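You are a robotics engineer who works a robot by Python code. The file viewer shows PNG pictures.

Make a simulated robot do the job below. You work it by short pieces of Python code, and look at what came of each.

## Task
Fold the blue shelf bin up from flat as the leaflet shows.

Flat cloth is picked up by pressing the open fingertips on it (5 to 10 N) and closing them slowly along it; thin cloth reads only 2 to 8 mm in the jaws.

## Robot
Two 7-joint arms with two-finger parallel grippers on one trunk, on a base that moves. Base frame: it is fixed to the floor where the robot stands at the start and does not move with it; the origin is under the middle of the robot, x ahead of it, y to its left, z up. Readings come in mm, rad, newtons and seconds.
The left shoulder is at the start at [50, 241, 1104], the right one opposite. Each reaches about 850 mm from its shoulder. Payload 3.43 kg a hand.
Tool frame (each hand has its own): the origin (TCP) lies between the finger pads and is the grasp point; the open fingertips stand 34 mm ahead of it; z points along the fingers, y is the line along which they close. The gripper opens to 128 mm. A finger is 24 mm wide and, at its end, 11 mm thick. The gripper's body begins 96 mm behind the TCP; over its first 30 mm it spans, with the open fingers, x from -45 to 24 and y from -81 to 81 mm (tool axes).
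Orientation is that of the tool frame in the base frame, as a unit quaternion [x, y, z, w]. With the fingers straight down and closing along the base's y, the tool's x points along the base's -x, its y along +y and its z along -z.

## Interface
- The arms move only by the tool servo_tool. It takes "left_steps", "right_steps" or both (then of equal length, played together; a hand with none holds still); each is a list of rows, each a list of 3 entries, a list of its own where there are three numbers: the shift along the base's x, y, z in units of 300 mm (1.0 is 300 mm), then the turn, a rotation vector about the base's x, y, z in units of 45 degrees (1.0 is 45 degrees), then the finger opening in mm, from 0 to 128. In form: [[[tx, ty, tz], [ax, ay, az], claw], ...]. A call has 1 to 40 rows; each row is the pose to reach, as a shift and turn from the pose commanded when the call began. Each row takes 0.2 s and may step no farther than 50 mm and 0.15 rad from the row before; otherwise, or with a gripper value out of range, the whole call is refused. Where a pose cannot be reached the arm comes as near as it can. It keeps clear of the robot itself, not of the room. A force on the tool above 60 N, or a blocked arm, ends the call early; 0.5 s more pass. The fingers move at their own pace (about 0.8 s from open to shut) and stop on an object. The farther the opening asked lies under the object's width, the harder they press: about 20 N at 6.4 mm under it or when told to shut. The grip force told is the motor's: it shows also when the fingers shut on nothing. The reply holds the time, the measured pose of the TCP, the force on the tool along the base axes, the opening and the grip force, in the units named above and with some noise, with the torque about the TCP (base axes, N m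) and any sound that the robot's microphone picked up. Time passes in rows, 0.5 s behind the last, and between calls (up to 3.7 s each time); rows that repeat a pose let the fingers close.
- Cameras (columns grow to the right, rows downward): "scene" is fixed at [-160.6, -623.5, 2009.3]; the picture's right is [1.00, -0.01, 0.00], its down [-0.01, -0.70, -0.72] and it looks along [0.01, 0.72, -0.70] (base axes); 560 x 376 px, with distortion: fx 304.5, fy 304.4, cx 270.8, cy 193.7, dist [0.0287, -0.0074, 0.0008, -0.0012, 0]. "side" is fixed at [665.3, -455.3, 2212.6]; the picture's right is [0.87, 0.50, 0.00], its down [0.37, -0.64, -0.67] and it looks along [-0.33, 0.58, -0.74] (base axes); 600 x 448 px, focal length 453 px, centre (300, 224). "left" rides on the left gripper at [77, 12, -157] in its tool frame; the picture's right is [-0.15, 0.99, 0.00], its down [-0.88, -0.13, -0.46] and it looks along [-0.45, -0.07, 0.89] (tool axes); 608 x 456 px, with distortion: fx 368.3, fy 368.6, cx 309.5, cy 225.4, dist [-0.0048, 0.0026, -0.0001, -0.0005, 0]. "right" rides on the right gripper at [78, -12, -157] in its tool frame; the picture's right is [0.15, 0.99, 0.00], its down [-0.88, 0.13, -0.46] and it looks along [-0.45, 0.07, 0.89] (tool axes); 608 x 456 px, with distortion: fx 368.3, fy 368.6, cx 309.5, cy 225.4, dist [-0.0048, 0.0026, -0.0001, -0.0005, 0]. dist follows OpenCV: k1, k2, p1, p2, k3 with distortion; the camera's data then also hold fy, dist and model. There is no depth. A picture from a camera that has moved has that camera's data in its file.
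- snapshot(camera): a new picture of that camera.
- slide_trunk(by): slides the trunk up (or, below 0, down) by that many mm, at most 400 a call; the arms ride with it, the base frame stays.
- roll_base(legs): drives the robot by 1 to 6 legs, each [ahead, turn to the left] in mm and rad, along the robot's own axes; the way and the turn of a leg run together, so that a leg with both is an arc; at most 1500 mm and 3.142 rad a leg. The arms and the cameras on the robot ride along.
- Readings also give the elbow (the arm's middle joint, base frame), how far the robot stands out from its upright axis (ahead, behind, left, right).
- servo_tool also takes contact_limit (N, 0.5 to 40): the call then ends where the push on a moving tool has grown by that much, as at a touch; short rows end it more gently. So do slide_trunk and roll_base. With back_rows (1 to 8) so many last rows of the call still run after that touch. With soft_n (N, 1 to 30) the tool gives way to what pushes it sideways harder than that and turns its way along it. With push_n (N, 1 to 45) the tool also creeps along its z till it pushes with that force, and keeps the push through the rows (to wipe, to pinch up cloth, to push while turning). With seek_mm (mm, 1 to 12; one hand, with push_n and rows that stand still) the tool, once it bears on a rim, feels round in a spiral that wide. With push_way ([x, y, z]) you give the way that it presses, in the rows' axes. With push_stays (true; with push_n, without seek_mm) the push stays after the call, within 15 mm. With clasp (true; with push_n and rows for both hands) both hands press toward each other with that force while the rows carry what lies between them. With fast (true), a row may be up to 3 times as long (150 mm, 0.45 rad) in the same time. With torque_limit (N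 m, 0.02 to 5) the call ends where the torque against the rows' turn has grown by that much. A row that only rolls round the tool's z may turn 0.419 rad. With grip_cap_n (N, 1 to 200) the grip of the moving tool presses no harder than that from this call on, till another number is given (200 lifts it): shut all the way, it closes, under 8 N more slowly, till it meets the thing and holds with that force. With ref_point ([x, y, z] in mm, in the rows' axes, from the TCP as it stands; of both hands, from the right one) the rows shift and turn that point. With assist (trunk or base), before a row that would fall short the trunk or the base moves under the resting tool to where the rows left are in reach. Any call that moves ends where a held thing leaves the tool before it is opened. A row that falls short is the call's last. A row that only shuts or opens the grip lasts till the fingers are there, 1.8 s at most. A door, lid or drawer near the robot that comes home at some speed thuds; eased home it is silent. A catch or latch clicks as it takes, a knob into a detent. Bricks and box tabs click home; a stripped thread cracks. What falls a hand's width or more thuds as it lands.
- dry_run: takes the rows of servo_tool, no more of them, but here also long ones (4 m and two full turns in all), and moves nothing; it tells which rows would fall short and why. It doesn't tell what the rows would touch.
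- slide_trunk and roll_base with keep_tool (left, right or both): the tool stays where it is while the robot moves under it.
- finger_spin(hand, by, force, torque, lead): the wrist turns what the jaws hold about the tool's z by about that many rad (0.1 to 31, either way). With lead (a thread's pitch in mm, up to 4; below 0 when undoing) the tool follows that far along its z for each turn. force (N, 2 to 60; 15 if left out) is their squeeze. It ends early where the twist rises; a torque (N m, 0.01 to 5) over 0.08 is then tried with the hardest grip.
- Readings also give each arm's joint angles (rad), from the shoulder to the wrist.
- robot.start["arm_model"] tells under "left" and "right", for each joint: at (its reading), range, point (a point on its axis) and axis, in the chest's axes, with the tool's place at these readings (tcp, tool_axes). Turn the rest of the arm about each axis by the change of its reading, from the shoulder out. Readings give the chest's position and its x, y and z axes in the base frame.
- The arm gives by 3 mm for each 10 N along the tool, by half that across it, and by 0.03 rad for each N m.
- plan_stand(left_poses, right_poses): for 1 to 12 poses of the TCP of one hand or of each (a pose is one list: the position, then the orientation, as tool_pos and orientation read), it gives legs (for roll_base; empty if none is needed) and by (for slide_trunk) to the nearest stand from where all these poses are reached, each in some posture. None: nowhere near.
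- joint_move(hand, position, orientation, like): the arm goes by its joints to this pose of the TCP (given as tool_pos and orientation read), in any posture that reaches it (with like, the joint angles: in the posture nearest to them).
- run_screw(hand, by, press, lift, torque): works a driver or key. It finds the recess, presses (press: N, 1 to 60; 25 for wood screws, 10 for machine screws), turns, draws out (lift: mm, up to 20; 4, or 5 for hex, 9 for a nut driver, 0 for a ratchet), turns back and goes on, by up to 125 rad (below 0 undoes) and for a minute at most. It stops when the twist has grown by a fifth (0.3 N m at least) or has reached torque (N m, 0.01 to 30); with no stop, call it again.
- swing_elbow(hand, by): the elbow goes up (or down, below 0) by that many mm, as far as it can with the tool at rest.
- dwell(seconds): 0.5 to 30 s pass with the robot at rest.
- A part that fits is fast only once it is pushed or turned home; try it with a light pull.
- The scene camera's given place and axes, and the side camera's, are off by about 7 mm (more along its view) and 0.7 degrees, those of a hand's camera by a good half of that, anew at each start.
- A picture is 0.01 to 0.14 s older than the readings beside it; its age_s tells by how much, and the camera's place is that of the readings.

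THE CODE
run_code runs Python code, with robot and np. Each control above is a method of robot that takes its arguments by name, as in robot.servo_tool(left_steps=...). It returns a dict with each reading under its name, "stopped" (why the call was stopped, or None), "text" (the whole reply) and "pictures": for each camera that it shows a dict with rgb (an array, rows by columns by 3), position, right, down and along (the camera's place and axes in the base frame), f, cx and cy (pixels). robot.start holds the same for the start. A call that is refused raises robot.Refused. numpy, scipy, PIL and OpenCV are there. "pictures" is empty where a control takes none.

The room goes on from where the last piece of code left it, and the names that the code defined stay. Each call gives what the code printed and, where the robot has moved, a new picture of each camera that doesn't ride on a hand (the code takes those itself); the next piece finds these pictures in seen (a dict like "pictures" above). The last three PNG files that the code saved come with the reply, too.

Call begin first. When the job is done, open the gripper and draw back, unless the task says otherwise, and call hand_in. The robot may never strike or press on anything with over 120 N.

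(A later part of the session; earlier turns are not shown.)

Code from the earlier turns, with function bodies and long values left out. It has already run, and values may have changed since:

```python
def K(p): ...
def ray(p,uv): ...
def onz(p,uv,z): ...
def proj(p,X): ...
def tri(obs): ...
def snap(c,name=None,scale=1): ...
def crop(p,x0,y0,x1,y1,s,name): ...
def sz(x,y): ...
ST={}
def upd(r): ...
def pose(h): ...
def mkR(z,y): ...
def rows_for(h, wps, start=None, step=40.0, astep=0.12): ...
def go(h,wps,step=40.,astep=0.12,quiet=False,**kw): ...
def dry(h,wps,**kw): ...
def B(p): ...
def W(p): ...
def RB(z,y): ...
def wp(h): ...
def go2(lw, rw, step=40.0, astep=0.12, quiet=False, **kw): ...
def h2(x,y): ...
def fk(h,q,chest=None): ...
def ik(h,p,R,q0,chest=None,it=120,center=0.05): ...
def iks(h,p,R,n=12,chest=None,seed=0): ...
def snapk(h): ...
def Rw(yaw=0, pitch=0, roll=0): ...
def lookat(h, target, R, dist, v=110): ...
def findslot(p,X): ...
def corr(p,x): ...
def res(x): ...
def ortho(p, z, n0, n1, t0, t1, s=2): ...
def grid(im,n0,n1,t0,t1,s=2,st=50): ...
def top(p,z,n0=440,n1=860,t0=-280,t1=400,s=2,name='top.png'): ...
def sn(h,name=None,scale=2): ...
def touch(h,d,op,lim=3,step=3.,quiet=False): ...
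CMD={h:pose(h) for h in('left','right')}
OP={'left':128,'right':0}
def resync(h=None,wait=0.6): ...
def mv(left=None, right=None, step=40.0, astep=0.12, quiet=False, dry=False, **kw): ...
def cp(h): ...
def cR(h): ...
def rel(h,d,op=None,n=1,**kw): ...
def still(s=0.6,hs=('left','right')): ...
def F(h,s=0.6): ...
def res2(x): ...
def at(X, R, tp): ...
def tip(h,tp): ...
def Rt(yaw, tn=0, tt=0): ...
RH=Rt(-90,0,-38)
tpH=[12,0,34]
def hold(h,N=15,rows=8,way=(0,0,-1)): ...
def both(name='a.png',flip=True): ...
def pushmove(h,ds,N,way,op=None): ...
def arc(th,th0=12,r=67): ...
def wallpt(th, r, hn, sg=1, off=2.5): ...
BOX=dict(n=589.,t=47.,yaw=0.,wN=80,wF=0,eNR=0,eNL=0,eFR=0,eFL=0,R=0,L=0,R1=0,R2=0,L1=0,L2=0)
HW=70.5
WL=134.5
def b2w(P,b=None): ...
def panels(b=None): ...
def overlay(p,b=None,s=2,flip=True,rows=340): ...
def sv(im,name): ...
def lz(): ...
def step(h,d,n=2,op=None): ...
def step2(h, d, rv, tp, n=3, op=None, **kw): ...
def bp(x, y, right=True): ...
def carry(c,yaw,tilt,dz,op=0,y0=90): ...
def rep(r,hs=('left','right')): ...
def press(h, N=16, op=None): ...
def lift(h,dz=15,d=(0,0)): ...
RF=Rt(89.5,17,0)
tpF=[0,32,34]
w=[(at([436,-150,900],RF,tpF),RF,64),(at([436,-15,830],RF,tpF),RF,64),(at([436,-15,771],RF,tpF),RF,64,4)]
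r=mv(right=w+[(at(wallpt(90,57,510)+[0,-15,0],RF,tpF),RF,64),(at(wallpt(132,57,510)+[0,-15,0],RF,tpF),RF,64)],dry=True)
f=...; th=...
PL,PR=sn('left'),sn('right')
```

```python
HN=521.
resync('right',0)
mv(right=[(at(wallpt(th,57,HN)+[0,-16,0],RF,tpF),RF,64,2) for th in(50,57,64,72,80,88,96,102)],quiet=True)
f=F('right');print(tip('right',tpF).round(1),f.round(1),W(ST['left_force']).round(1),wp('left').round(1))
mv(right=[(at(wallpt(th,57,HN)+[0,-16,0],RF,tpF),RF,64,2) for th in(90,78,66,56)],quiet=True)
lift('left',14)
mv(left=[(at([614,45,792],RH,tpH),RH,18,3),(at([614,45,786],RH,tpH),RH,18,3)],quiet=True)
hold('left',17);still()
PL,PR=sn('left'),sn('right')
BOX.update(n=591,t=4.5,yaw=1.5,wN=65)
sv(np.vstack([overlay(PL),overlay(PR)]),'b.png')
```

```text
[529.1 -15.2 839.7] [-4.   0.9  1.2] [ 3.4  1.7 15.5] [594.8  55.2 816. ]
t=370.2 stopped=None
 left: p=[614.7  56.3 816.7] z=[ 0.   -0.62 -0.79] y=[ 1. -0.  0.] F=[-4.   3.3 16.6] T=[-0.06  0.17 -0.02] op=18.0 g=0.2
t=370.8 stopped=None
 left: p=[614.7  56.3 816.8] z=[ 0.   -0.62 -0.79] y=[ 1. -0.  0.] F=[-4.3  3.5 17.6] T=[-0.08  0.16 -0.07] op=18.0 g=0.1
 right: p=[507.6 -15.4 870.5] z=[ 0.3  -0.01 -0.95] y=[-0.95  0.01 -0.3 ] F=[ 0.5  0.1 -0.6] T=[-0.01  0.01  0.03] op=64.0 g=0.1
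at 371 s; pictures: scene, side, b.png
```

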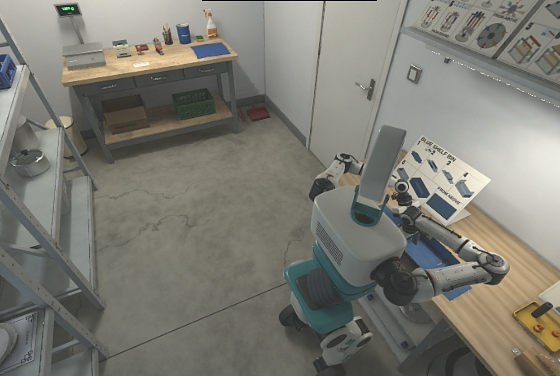

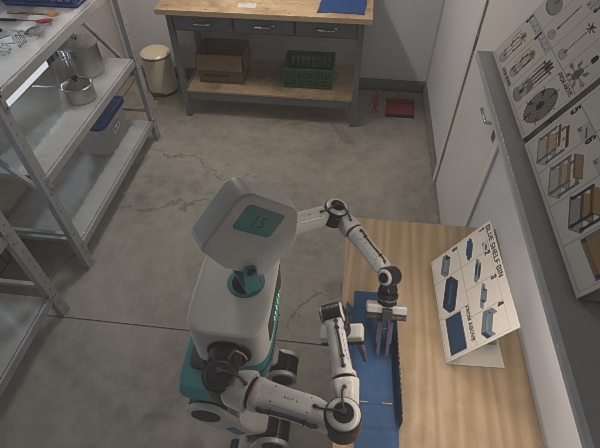

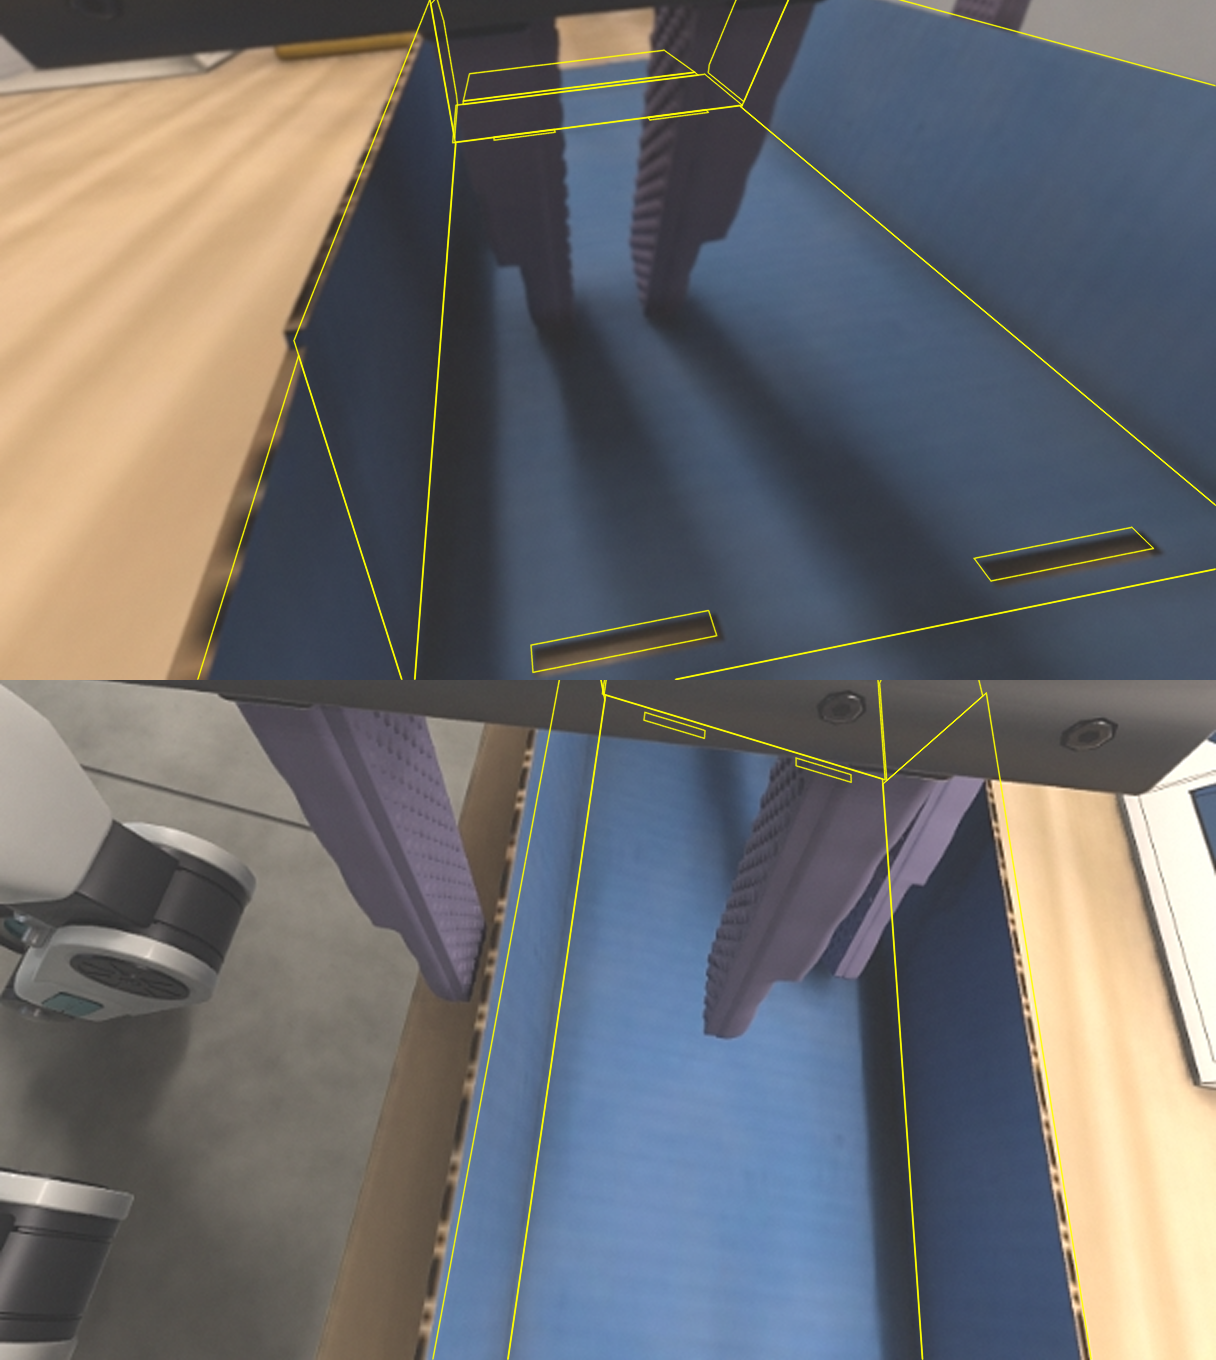

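```python
mv(right=[(at(wallpt(th,56,HN)+[0,-16,0],RF,tpF),RF,64,2) for th in(64,74,84,94,102,110,116,122,128,133)],quiet=True)
f=F('right');print(tip('right',tpF).round(1),f.round(1),W(ST['left_force']).round(1),wp('left').round(1))
mv(right=[(at(wallpt(th,57,HN)+[0,-16,0],RF,tpF),RF,64,2) for th in(124,114,104,94,84,76)],quiet=True);still()
PL,PR=sn('left'),sn('right')
BOX.update(wN=90)
sv(np.vstack([overlay(PL),overlay(PR)]),'b.png')
```

```text
[558.  -14.8 827.6] [-3.1 -0.1  4.5] [-0.6  1.4 15.9] [615.   55.5 816.5]
t=379.8 stopped=None
 left: p=[615.1  55.4 816.5] z=[ 0.01 -0.62 -0.78] y=[1.   0.   0.01] F=[-1.3  1.3 17. ] T=[-0.12  0.07  0.05] op=17.6 g=0.1
 right: p=[527.6 -14.4 880.9] z=[ 0.3  -0.   -0.96] y=[-0.96  0.01 -0.3 ] F=[-0.1  0.7  0.5] T=[-0.02 -0.   -0.02] op=64.1 g=0.0
at 380 s; pictures: scene, side, b.png
```

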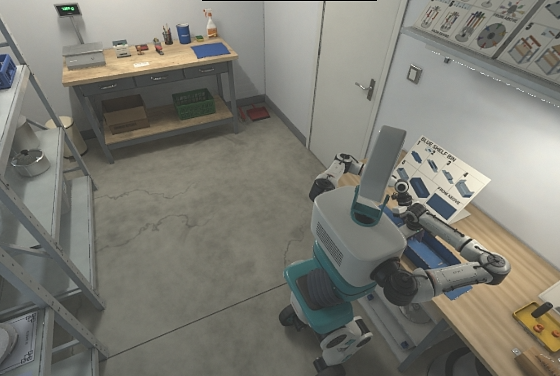

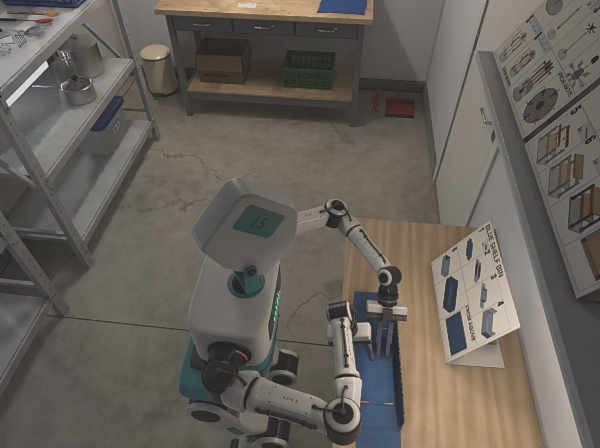

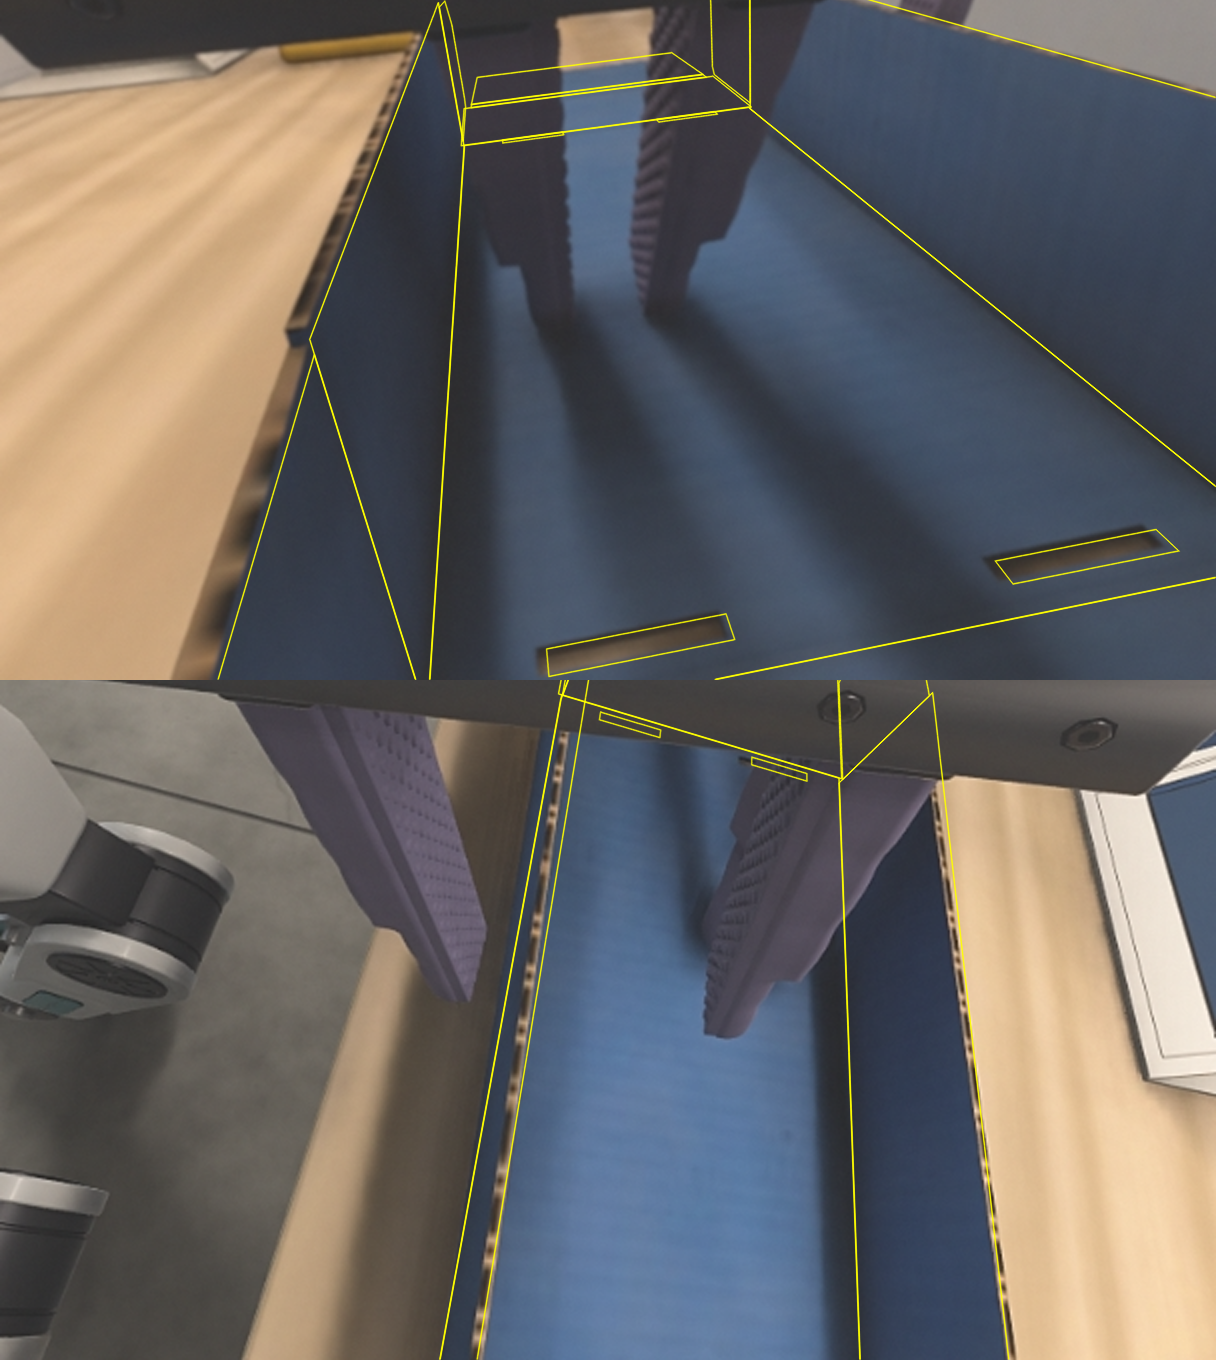

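```python
BOX.update(n=591.5,t=4.5,yaw=1.5,wN=89,wF=89.5)
def earpt(k,e,c,r=40,ztip=803,hv=12,hu=11):
    sn_=-1 if k=='N' else 1;st=-1 if e=='R' else 1;a=np.radians(c)
    d=np.array([-sn_*np.sin(a),st*np.cos(a),0]);m=np.array([sn_*np.cos(a),st*np.sin(a),0])
    P=np.array([sn_*HW,st*WL,0])+r*d+(1.5+hv*abs(m[0])+hu*abs(m[1]))*m
    X=b2w(P);X[2]=ztip+34;return X
RE=Rt(1.5)
mv(right=[(cp('right')+[0,-10,50],RF,64),([500,-170,930],Rt(45),0),(earpt('N','R',-14)+[0,0,80],RE,0)],quiet=True)
mv(right=[(earpt('N','R',-14),RE,0,5)],quiet=True);still()
PR=sn('right');sv(overlay(PR),'a.png')
```

```text
t=385.3 stopped=None
 left: p=[615.   55.3 816.5] z=[ 0.01 -0.62 -0.78] y=[1.   0.   0.01] F=[-0.3  1.5 17.1] T=[-0.16  0.07 -0.01] op=17.6 g=0.0
 right: p=[ 503.8 -165.4  837.2] z=[ 0.  0. -1.] y=[-0.03  1.    0.  ] F=[ 0.3  0.9 -0.1] T=[-0.02  0.03 -0.04] op=0.0 g=16.0
at 385 s; pictures: scene, side, a.png
```

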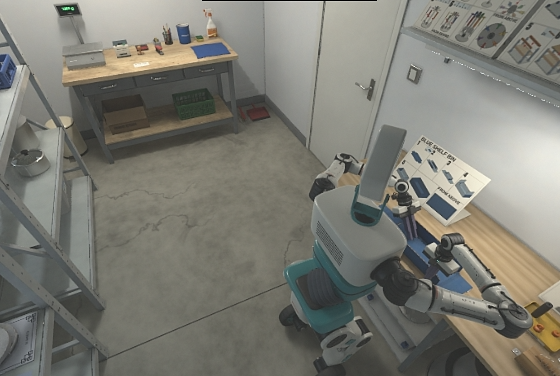

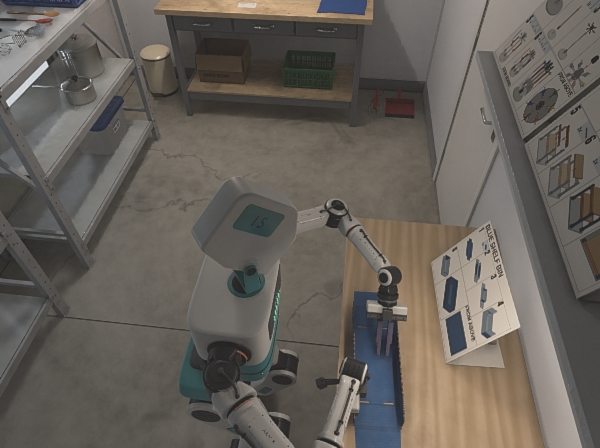

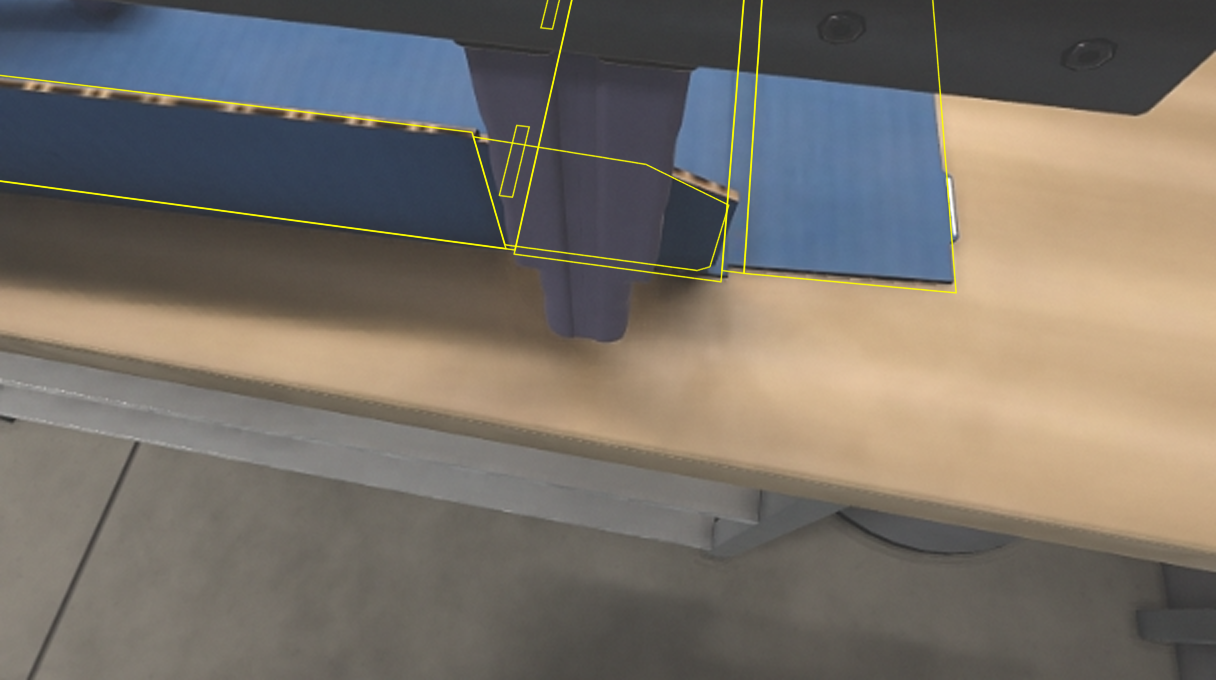

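```python
def ear(h,k,e,cmax=122,c0=0):
    cs=list(np.arange(c0,cmax-3,8.))+[cmax]
    mv(**{h:[(earpt(k,e,c),RE,0,1) for c in cs]},quiet=True);f=F(h,.5);print('ear',k,e,f.round(1),(wp(h)-earpt(k,e,cmax)).round(1))
    p1=sn(h)
    mv(**{h:[(earpt(k,e,c),RE,0,1) for c in np.arange(cmax-8,66,-8.)]},quiet=True)
    return p1
p1=ear('right','N','R')
mv(right=[(cp('right')+[0,0,70],RE,0),([625,-135,930],RE,128)],quiet=True);still()
PR=sn('right');BOX['eNR']=90;sv(np.vstack([overlay(p1,dict(BOX,eNR=122)),overlay(PR)]),'a.png')
```

```text
ear N R [ 0.8 -2.2  0.2] [ 2.3  0.4 -0.4]
t=392.9 stopped=None
 left: p=[615.1  55.4 816.5] z=[ 0.01 -0.62 -0.78] y=[ 1.   -0.    0.01] F=[-1.   1.5 17.3] T=[-0.17  0.11 -0.02] op=17.6 g=0.0
 right: p=[ 624.1 -136.5  930.1] z=[-0. -0. -1.] y=[-0.02  1.   -0.  ] F=[-0.3  0.8 -0.5] T=[ 0.03  0.04 -0.02] op=127.5 g=0.1
at 393 s; pictures: scene, side, a.png
```

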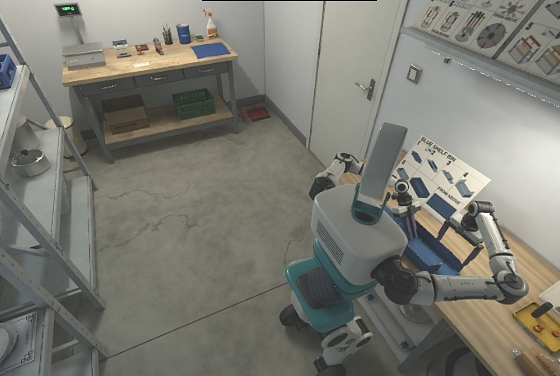

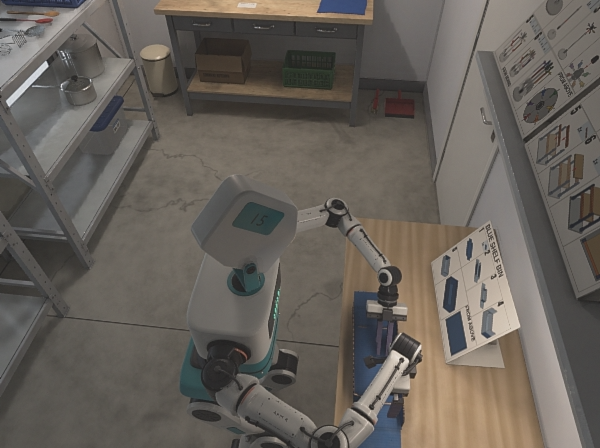

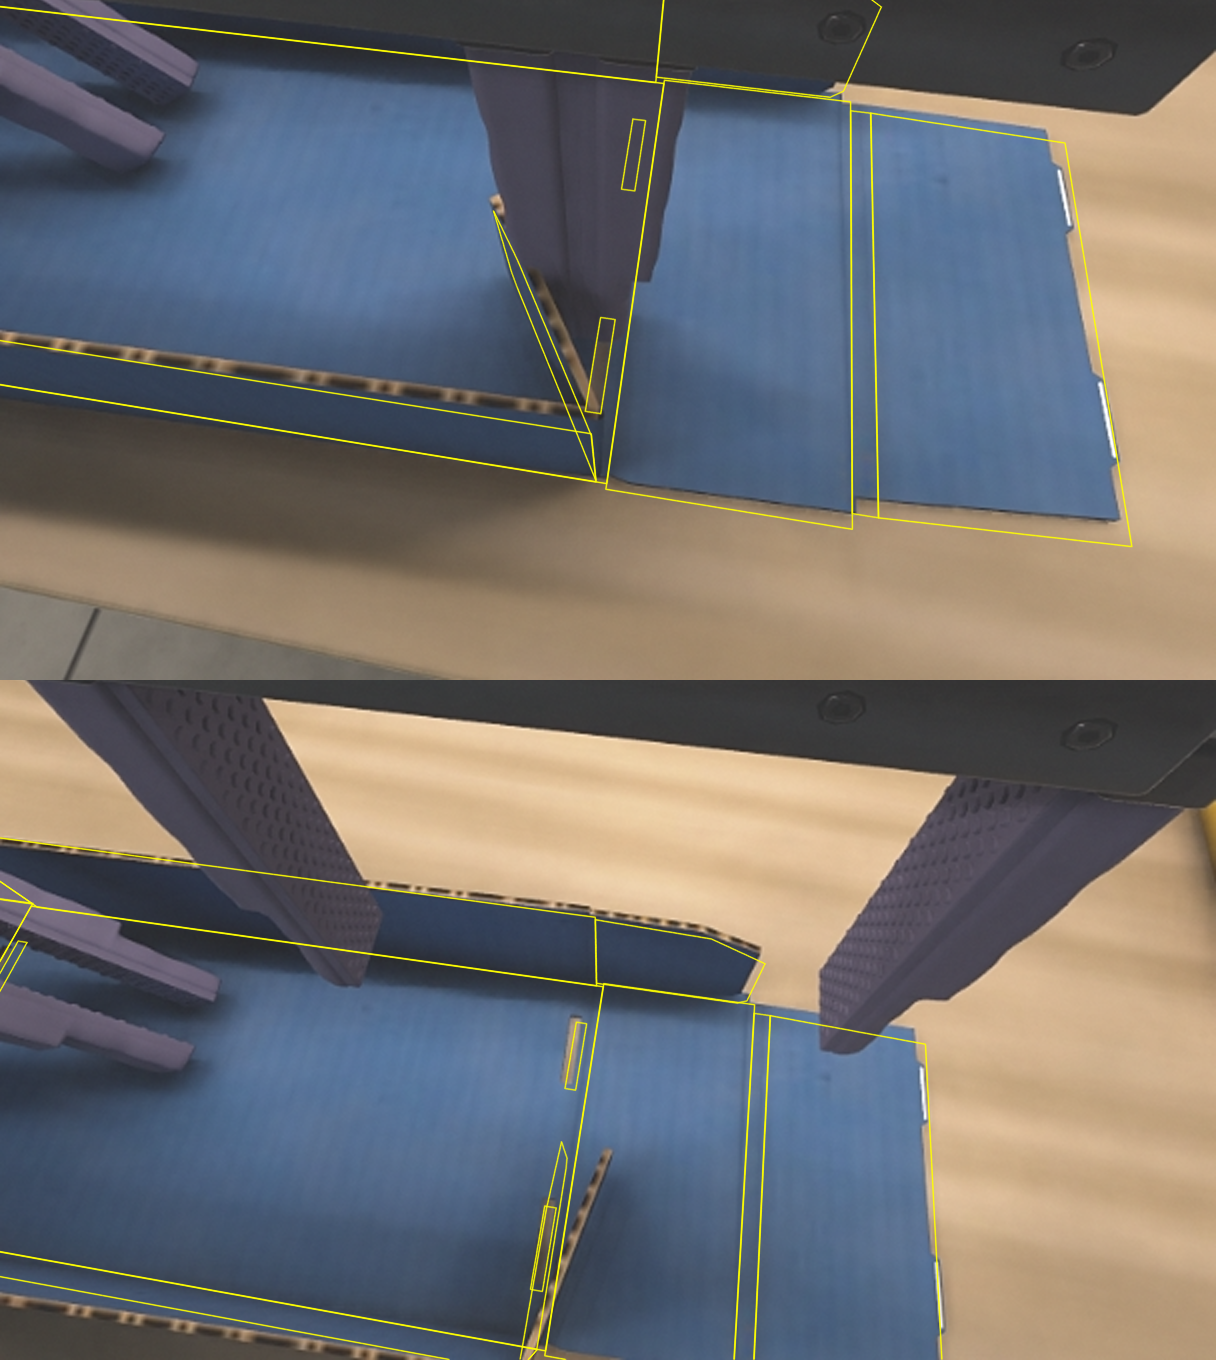

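```python
mv(right=[([560,-110,960],RE,128)],quiet=True);still(hs=())
PR2=sn('right');BOX.update(eNR=76,yaw=2.4,n=592,t=5.5,wN=86);sv(np.vstack([overlay(PR),overlay(PR2)]),'a.png')
```

```text
t=394.4 stopped=None
at 394 s; pictures: scene, side, a.png
```

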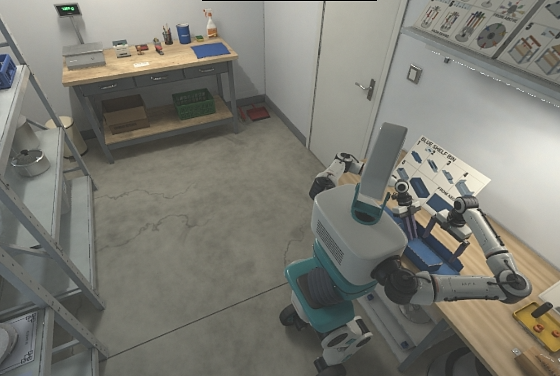

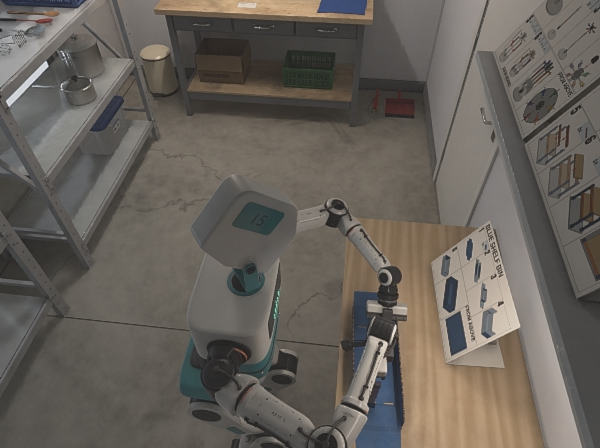

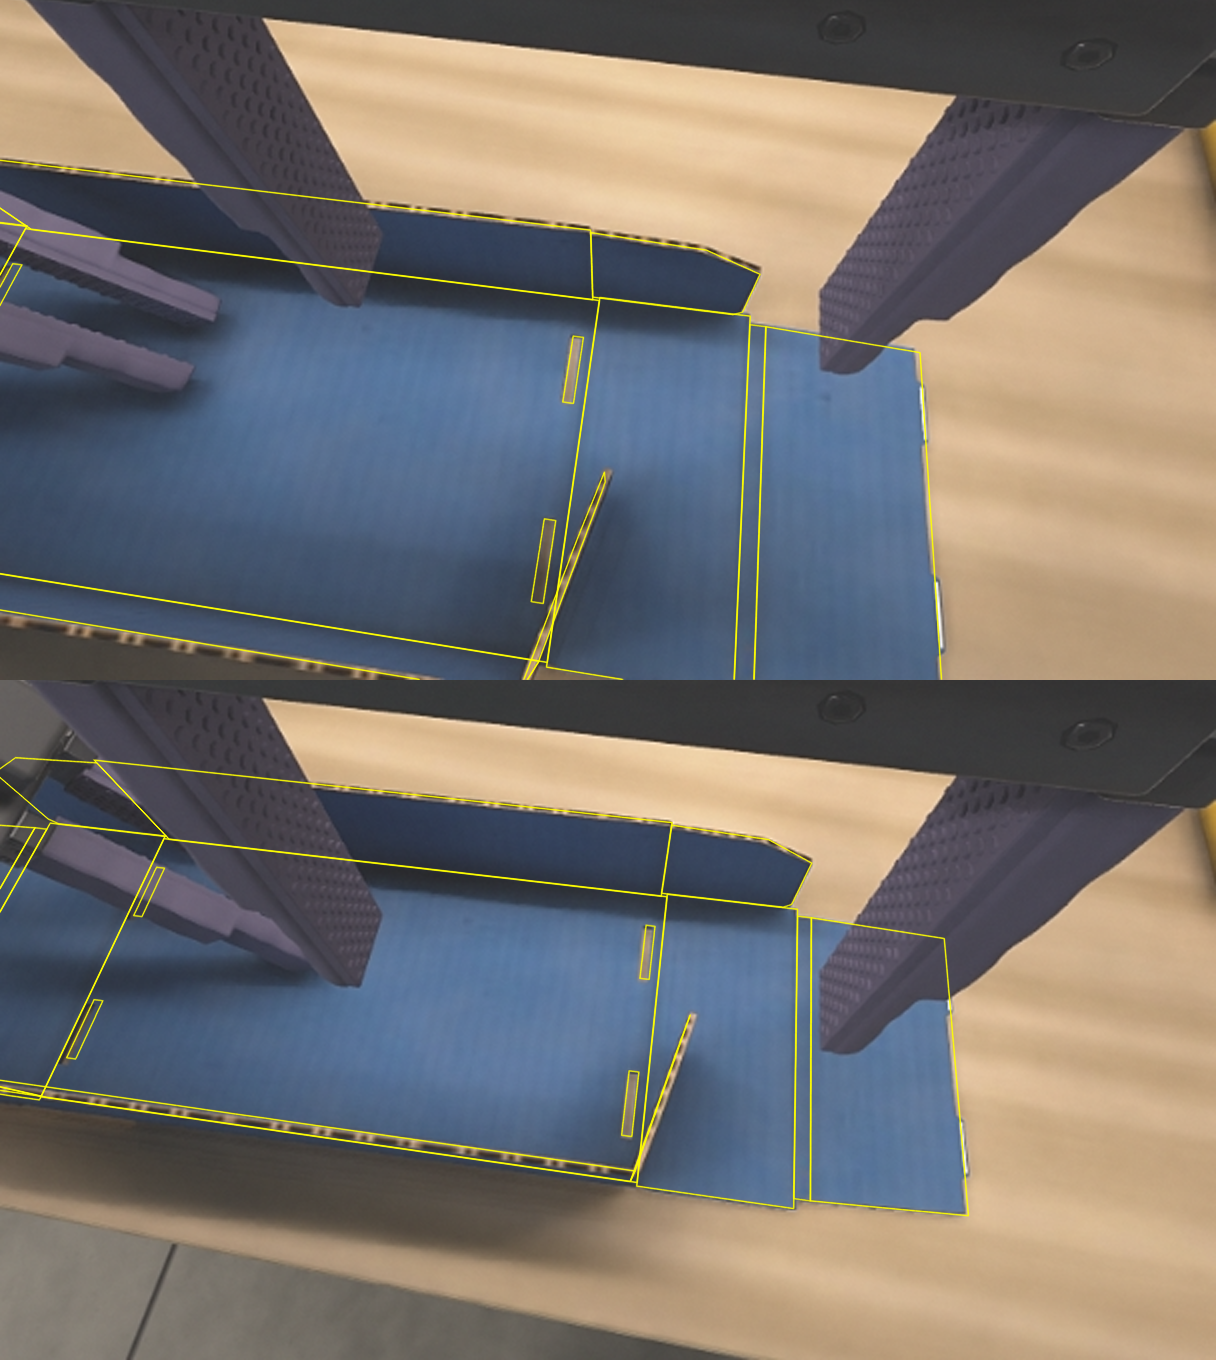

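```python
BOX.update(wN=85);RE=Rt(2.4)
mv(right=[(earpt('N','R',62)+[0,0,70],RE,0,5),(earpt('N','R',62),RE,0,5)],quiet=True)
p1=ear('right','N','R',134,70)
mv(right=[(cp('right')+[0,0,62],RE,0),(earpt('F','R',-14)+[0,0,62],RE,0),(earpt('F','R',-14),RE,0,5)],quiet=True)
p2=ear('right','F','R',134,0)
mv(right=[(cp('right')+[0,0,70],RE,0),([580,-120,950],RE,128,5)],quiet=True);still()
PR=sn('right');BOX.update(eNR=88,eFR=88);sv(np.vstack([overlay(p2,dict(BOX,eFR=134)),overlay(PR)]),'a.png')
```

```text
ear N R [-0.4 -1.4  0.2] [ 1.  -0.7 -0.3]
ear F R [ 0.2 -1.6 -0.3] [ 0.1  0.6 -0.1]
t=412.9 stopped=None
 left: p=[615.2  55.2 816.5] z=[ 0.01 -0.62 -0.78] y=[ 1.   -0.    0.01] F=[-1.   2.7 17.3] T=[-0.14  0.12  0.02] op=17.6 g=0.1
 right: p=[ 583.9 -118.6  951.5] z=[-0. -0. -1.] y=[-0.03  1.   -0.  ] F=[ 0.5 -0.2 -0.3] T=[0.   0.   0.02] op=127.9 g=0.1
at 413 s; pictures: scene, side, a.png
```

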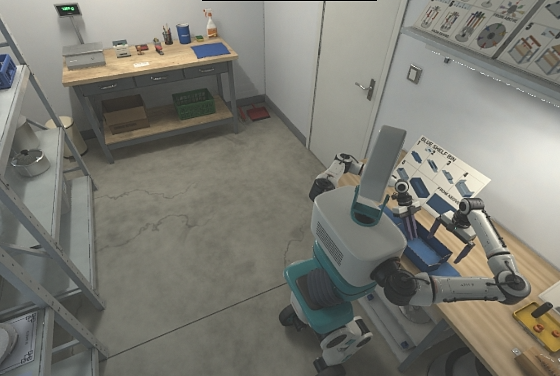

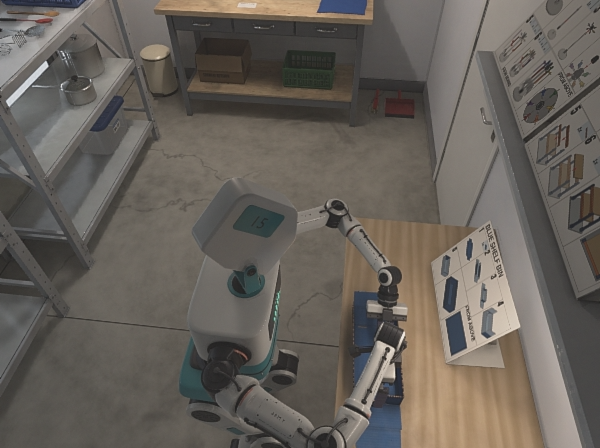

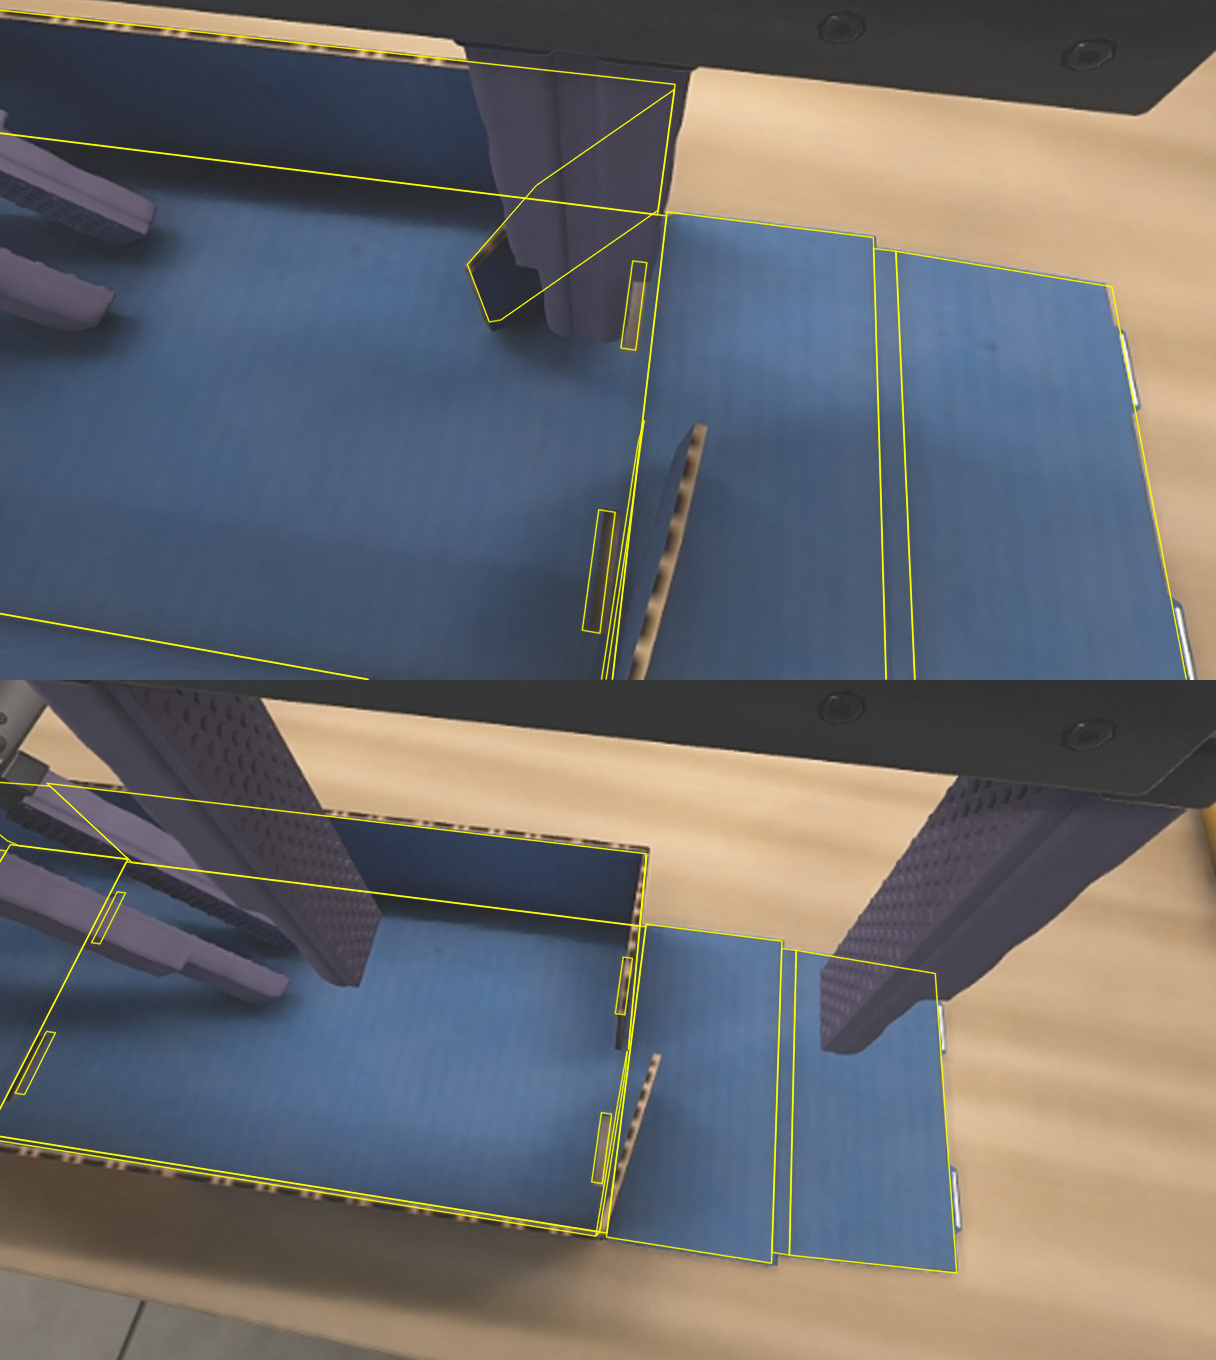

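```python
sv(overlay(p1,dict(BOX,eNR=134,eFR=0)),'a.png')
```

```text
at 413 s; pictures: a.png
```

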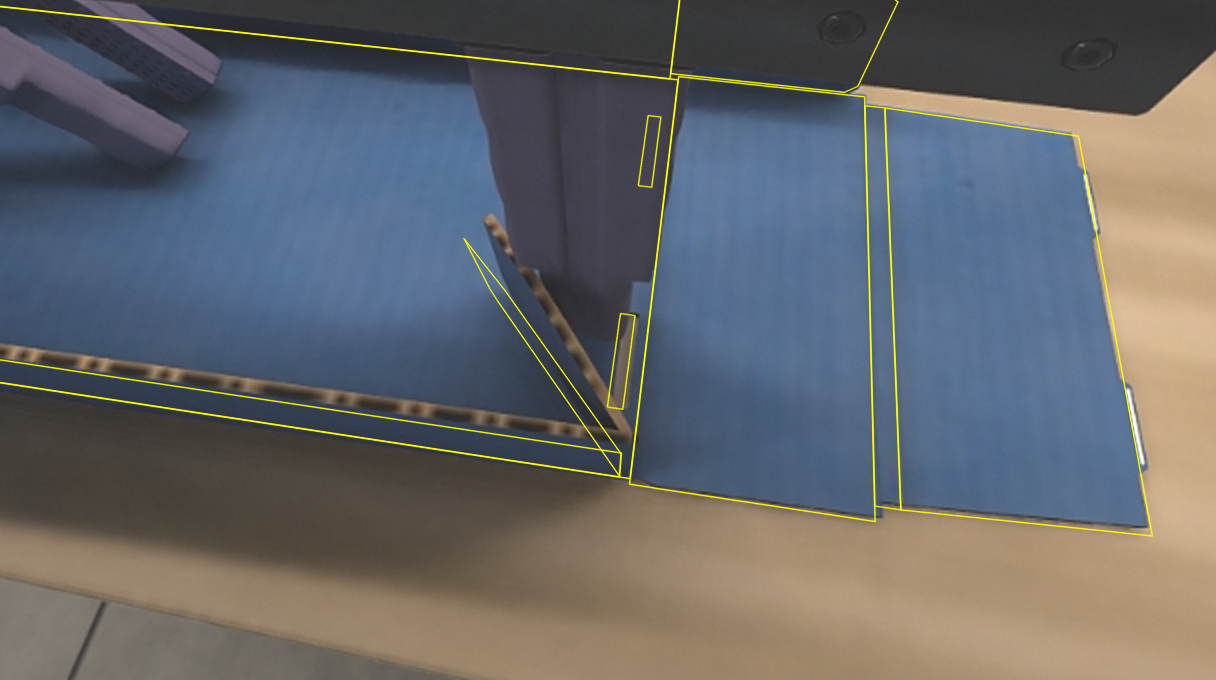

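```python
mv(right=[(earpt('N','R',62)+[0,0,70],RE,0,5),(earpt('N','R',62),RE,0,5)],quiet=True)
p1=ear('right','N','R',148,70)
mv(right=[(cp('right')+[0,0,70],RE,0),([580,-120,950],RE,128,5)],quiet=True);still()
PR=sn('right');BOX.update(eNR=88,eFR=90);sv(np.vstack([overlay(p1,dict(BOX,eNR=145)),overlay(PR)]),'a.png')
```

```text
ear N R [ 1.  -3.7  0.1] [ 3.1 -1.5  0.1]
t=423.1 stopped=None
 left: p=[615.3  55.2 816.5] z=[ 0.   -0.62 -0.78] y=[ 1.   -0.    0.01] F=[-0.6  1.1 17.3] T=[-0.17  0.12 -0.03] op=17.6 g=0.1
 right: p=[ 579.8 -117.3  949.2] z=[ 0. -0. -1.] y=[-0.04  1.   -0.  ] F=[ 0.1 -0.1 -0.6] T=[ 0.02 -0.01  0.  ] op=127.7 g=0.1
at 423 s; pictures: scene, side, a.png
```

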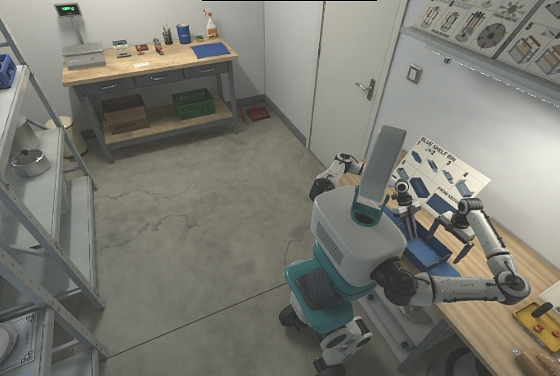

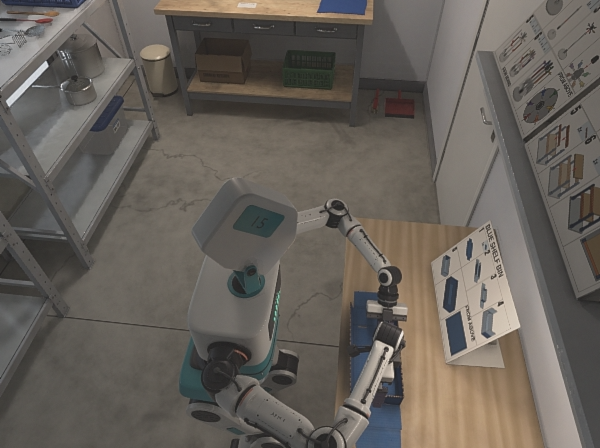

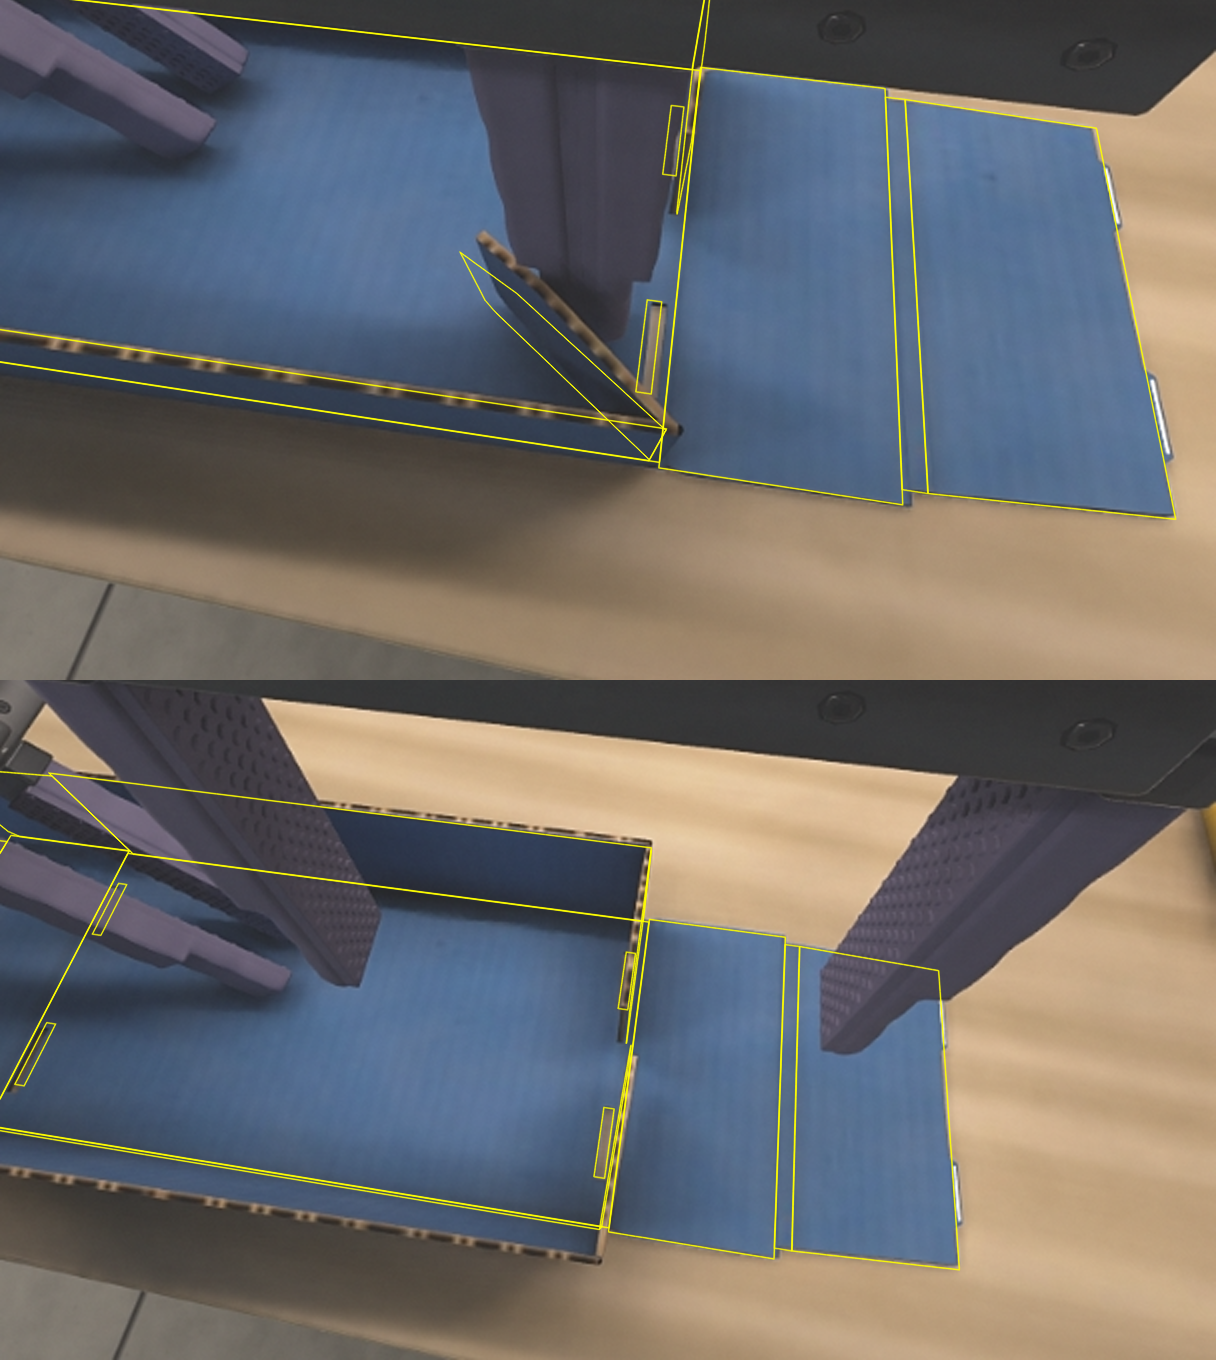

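```python
def wallouter(k,th,r,u,half=12):
    # TCP for upright shut fingers whose x-face tip edge touches the wall's outer face
    sn_=-1 if k=='N' else 1;a=np.radians(th)
    P=np.array([sn_*(HW+r*np.cos(a)+1.5*np.sin(a)+half),u,r*np.sin(a)+34]);return b2w(P)
mv(right=[(wallouter('N',60,55,-95)+[0,0,50],RE,0,5),(wallouter('N',60,55,-95),RE,0,4)],quiet=True)
for th in(76,82,88,92,96):
    mv(right=[(wallouter('N',th,55,-95),RE,0,2)],quiet=True);print(th,F('right',.5).round(1),(wp('right')-cp('right')).round(1))
p1=sn('right')
mv(right=[(wallouter('N',62,55,-95),RE,0,5)],quiet=True)
mv(right=[(cp('right')+[0,0,50],RE,0),([580,-120,950],RE,128,5)],quiet=True);still(hs=())
PR=sn('right');sv(np.vstack([overlay(p1,dict(BOX,wN=92)),overlay(PR,dict(BOX,wN=80))]),'a.png')
```

```text
76 [-0.1 -0.1 -0.5] [ 1.9  1.1 -0.8]
82 [-0.3 -0.5  0.3] [ 2.5 -0.9 -0.8]
88 [-0.9  0.1  0.5] [ 1.   0.5 -1.4]
92 [-3.4 -0.3  0.4] [-0.9  0.8 -1.1]
96 [-3.4 -0.7 -1.5] [-0.4  0.3  0.3]
t=435.2 stopped=None
at 435 s; pictures: scene, side, a.png
```

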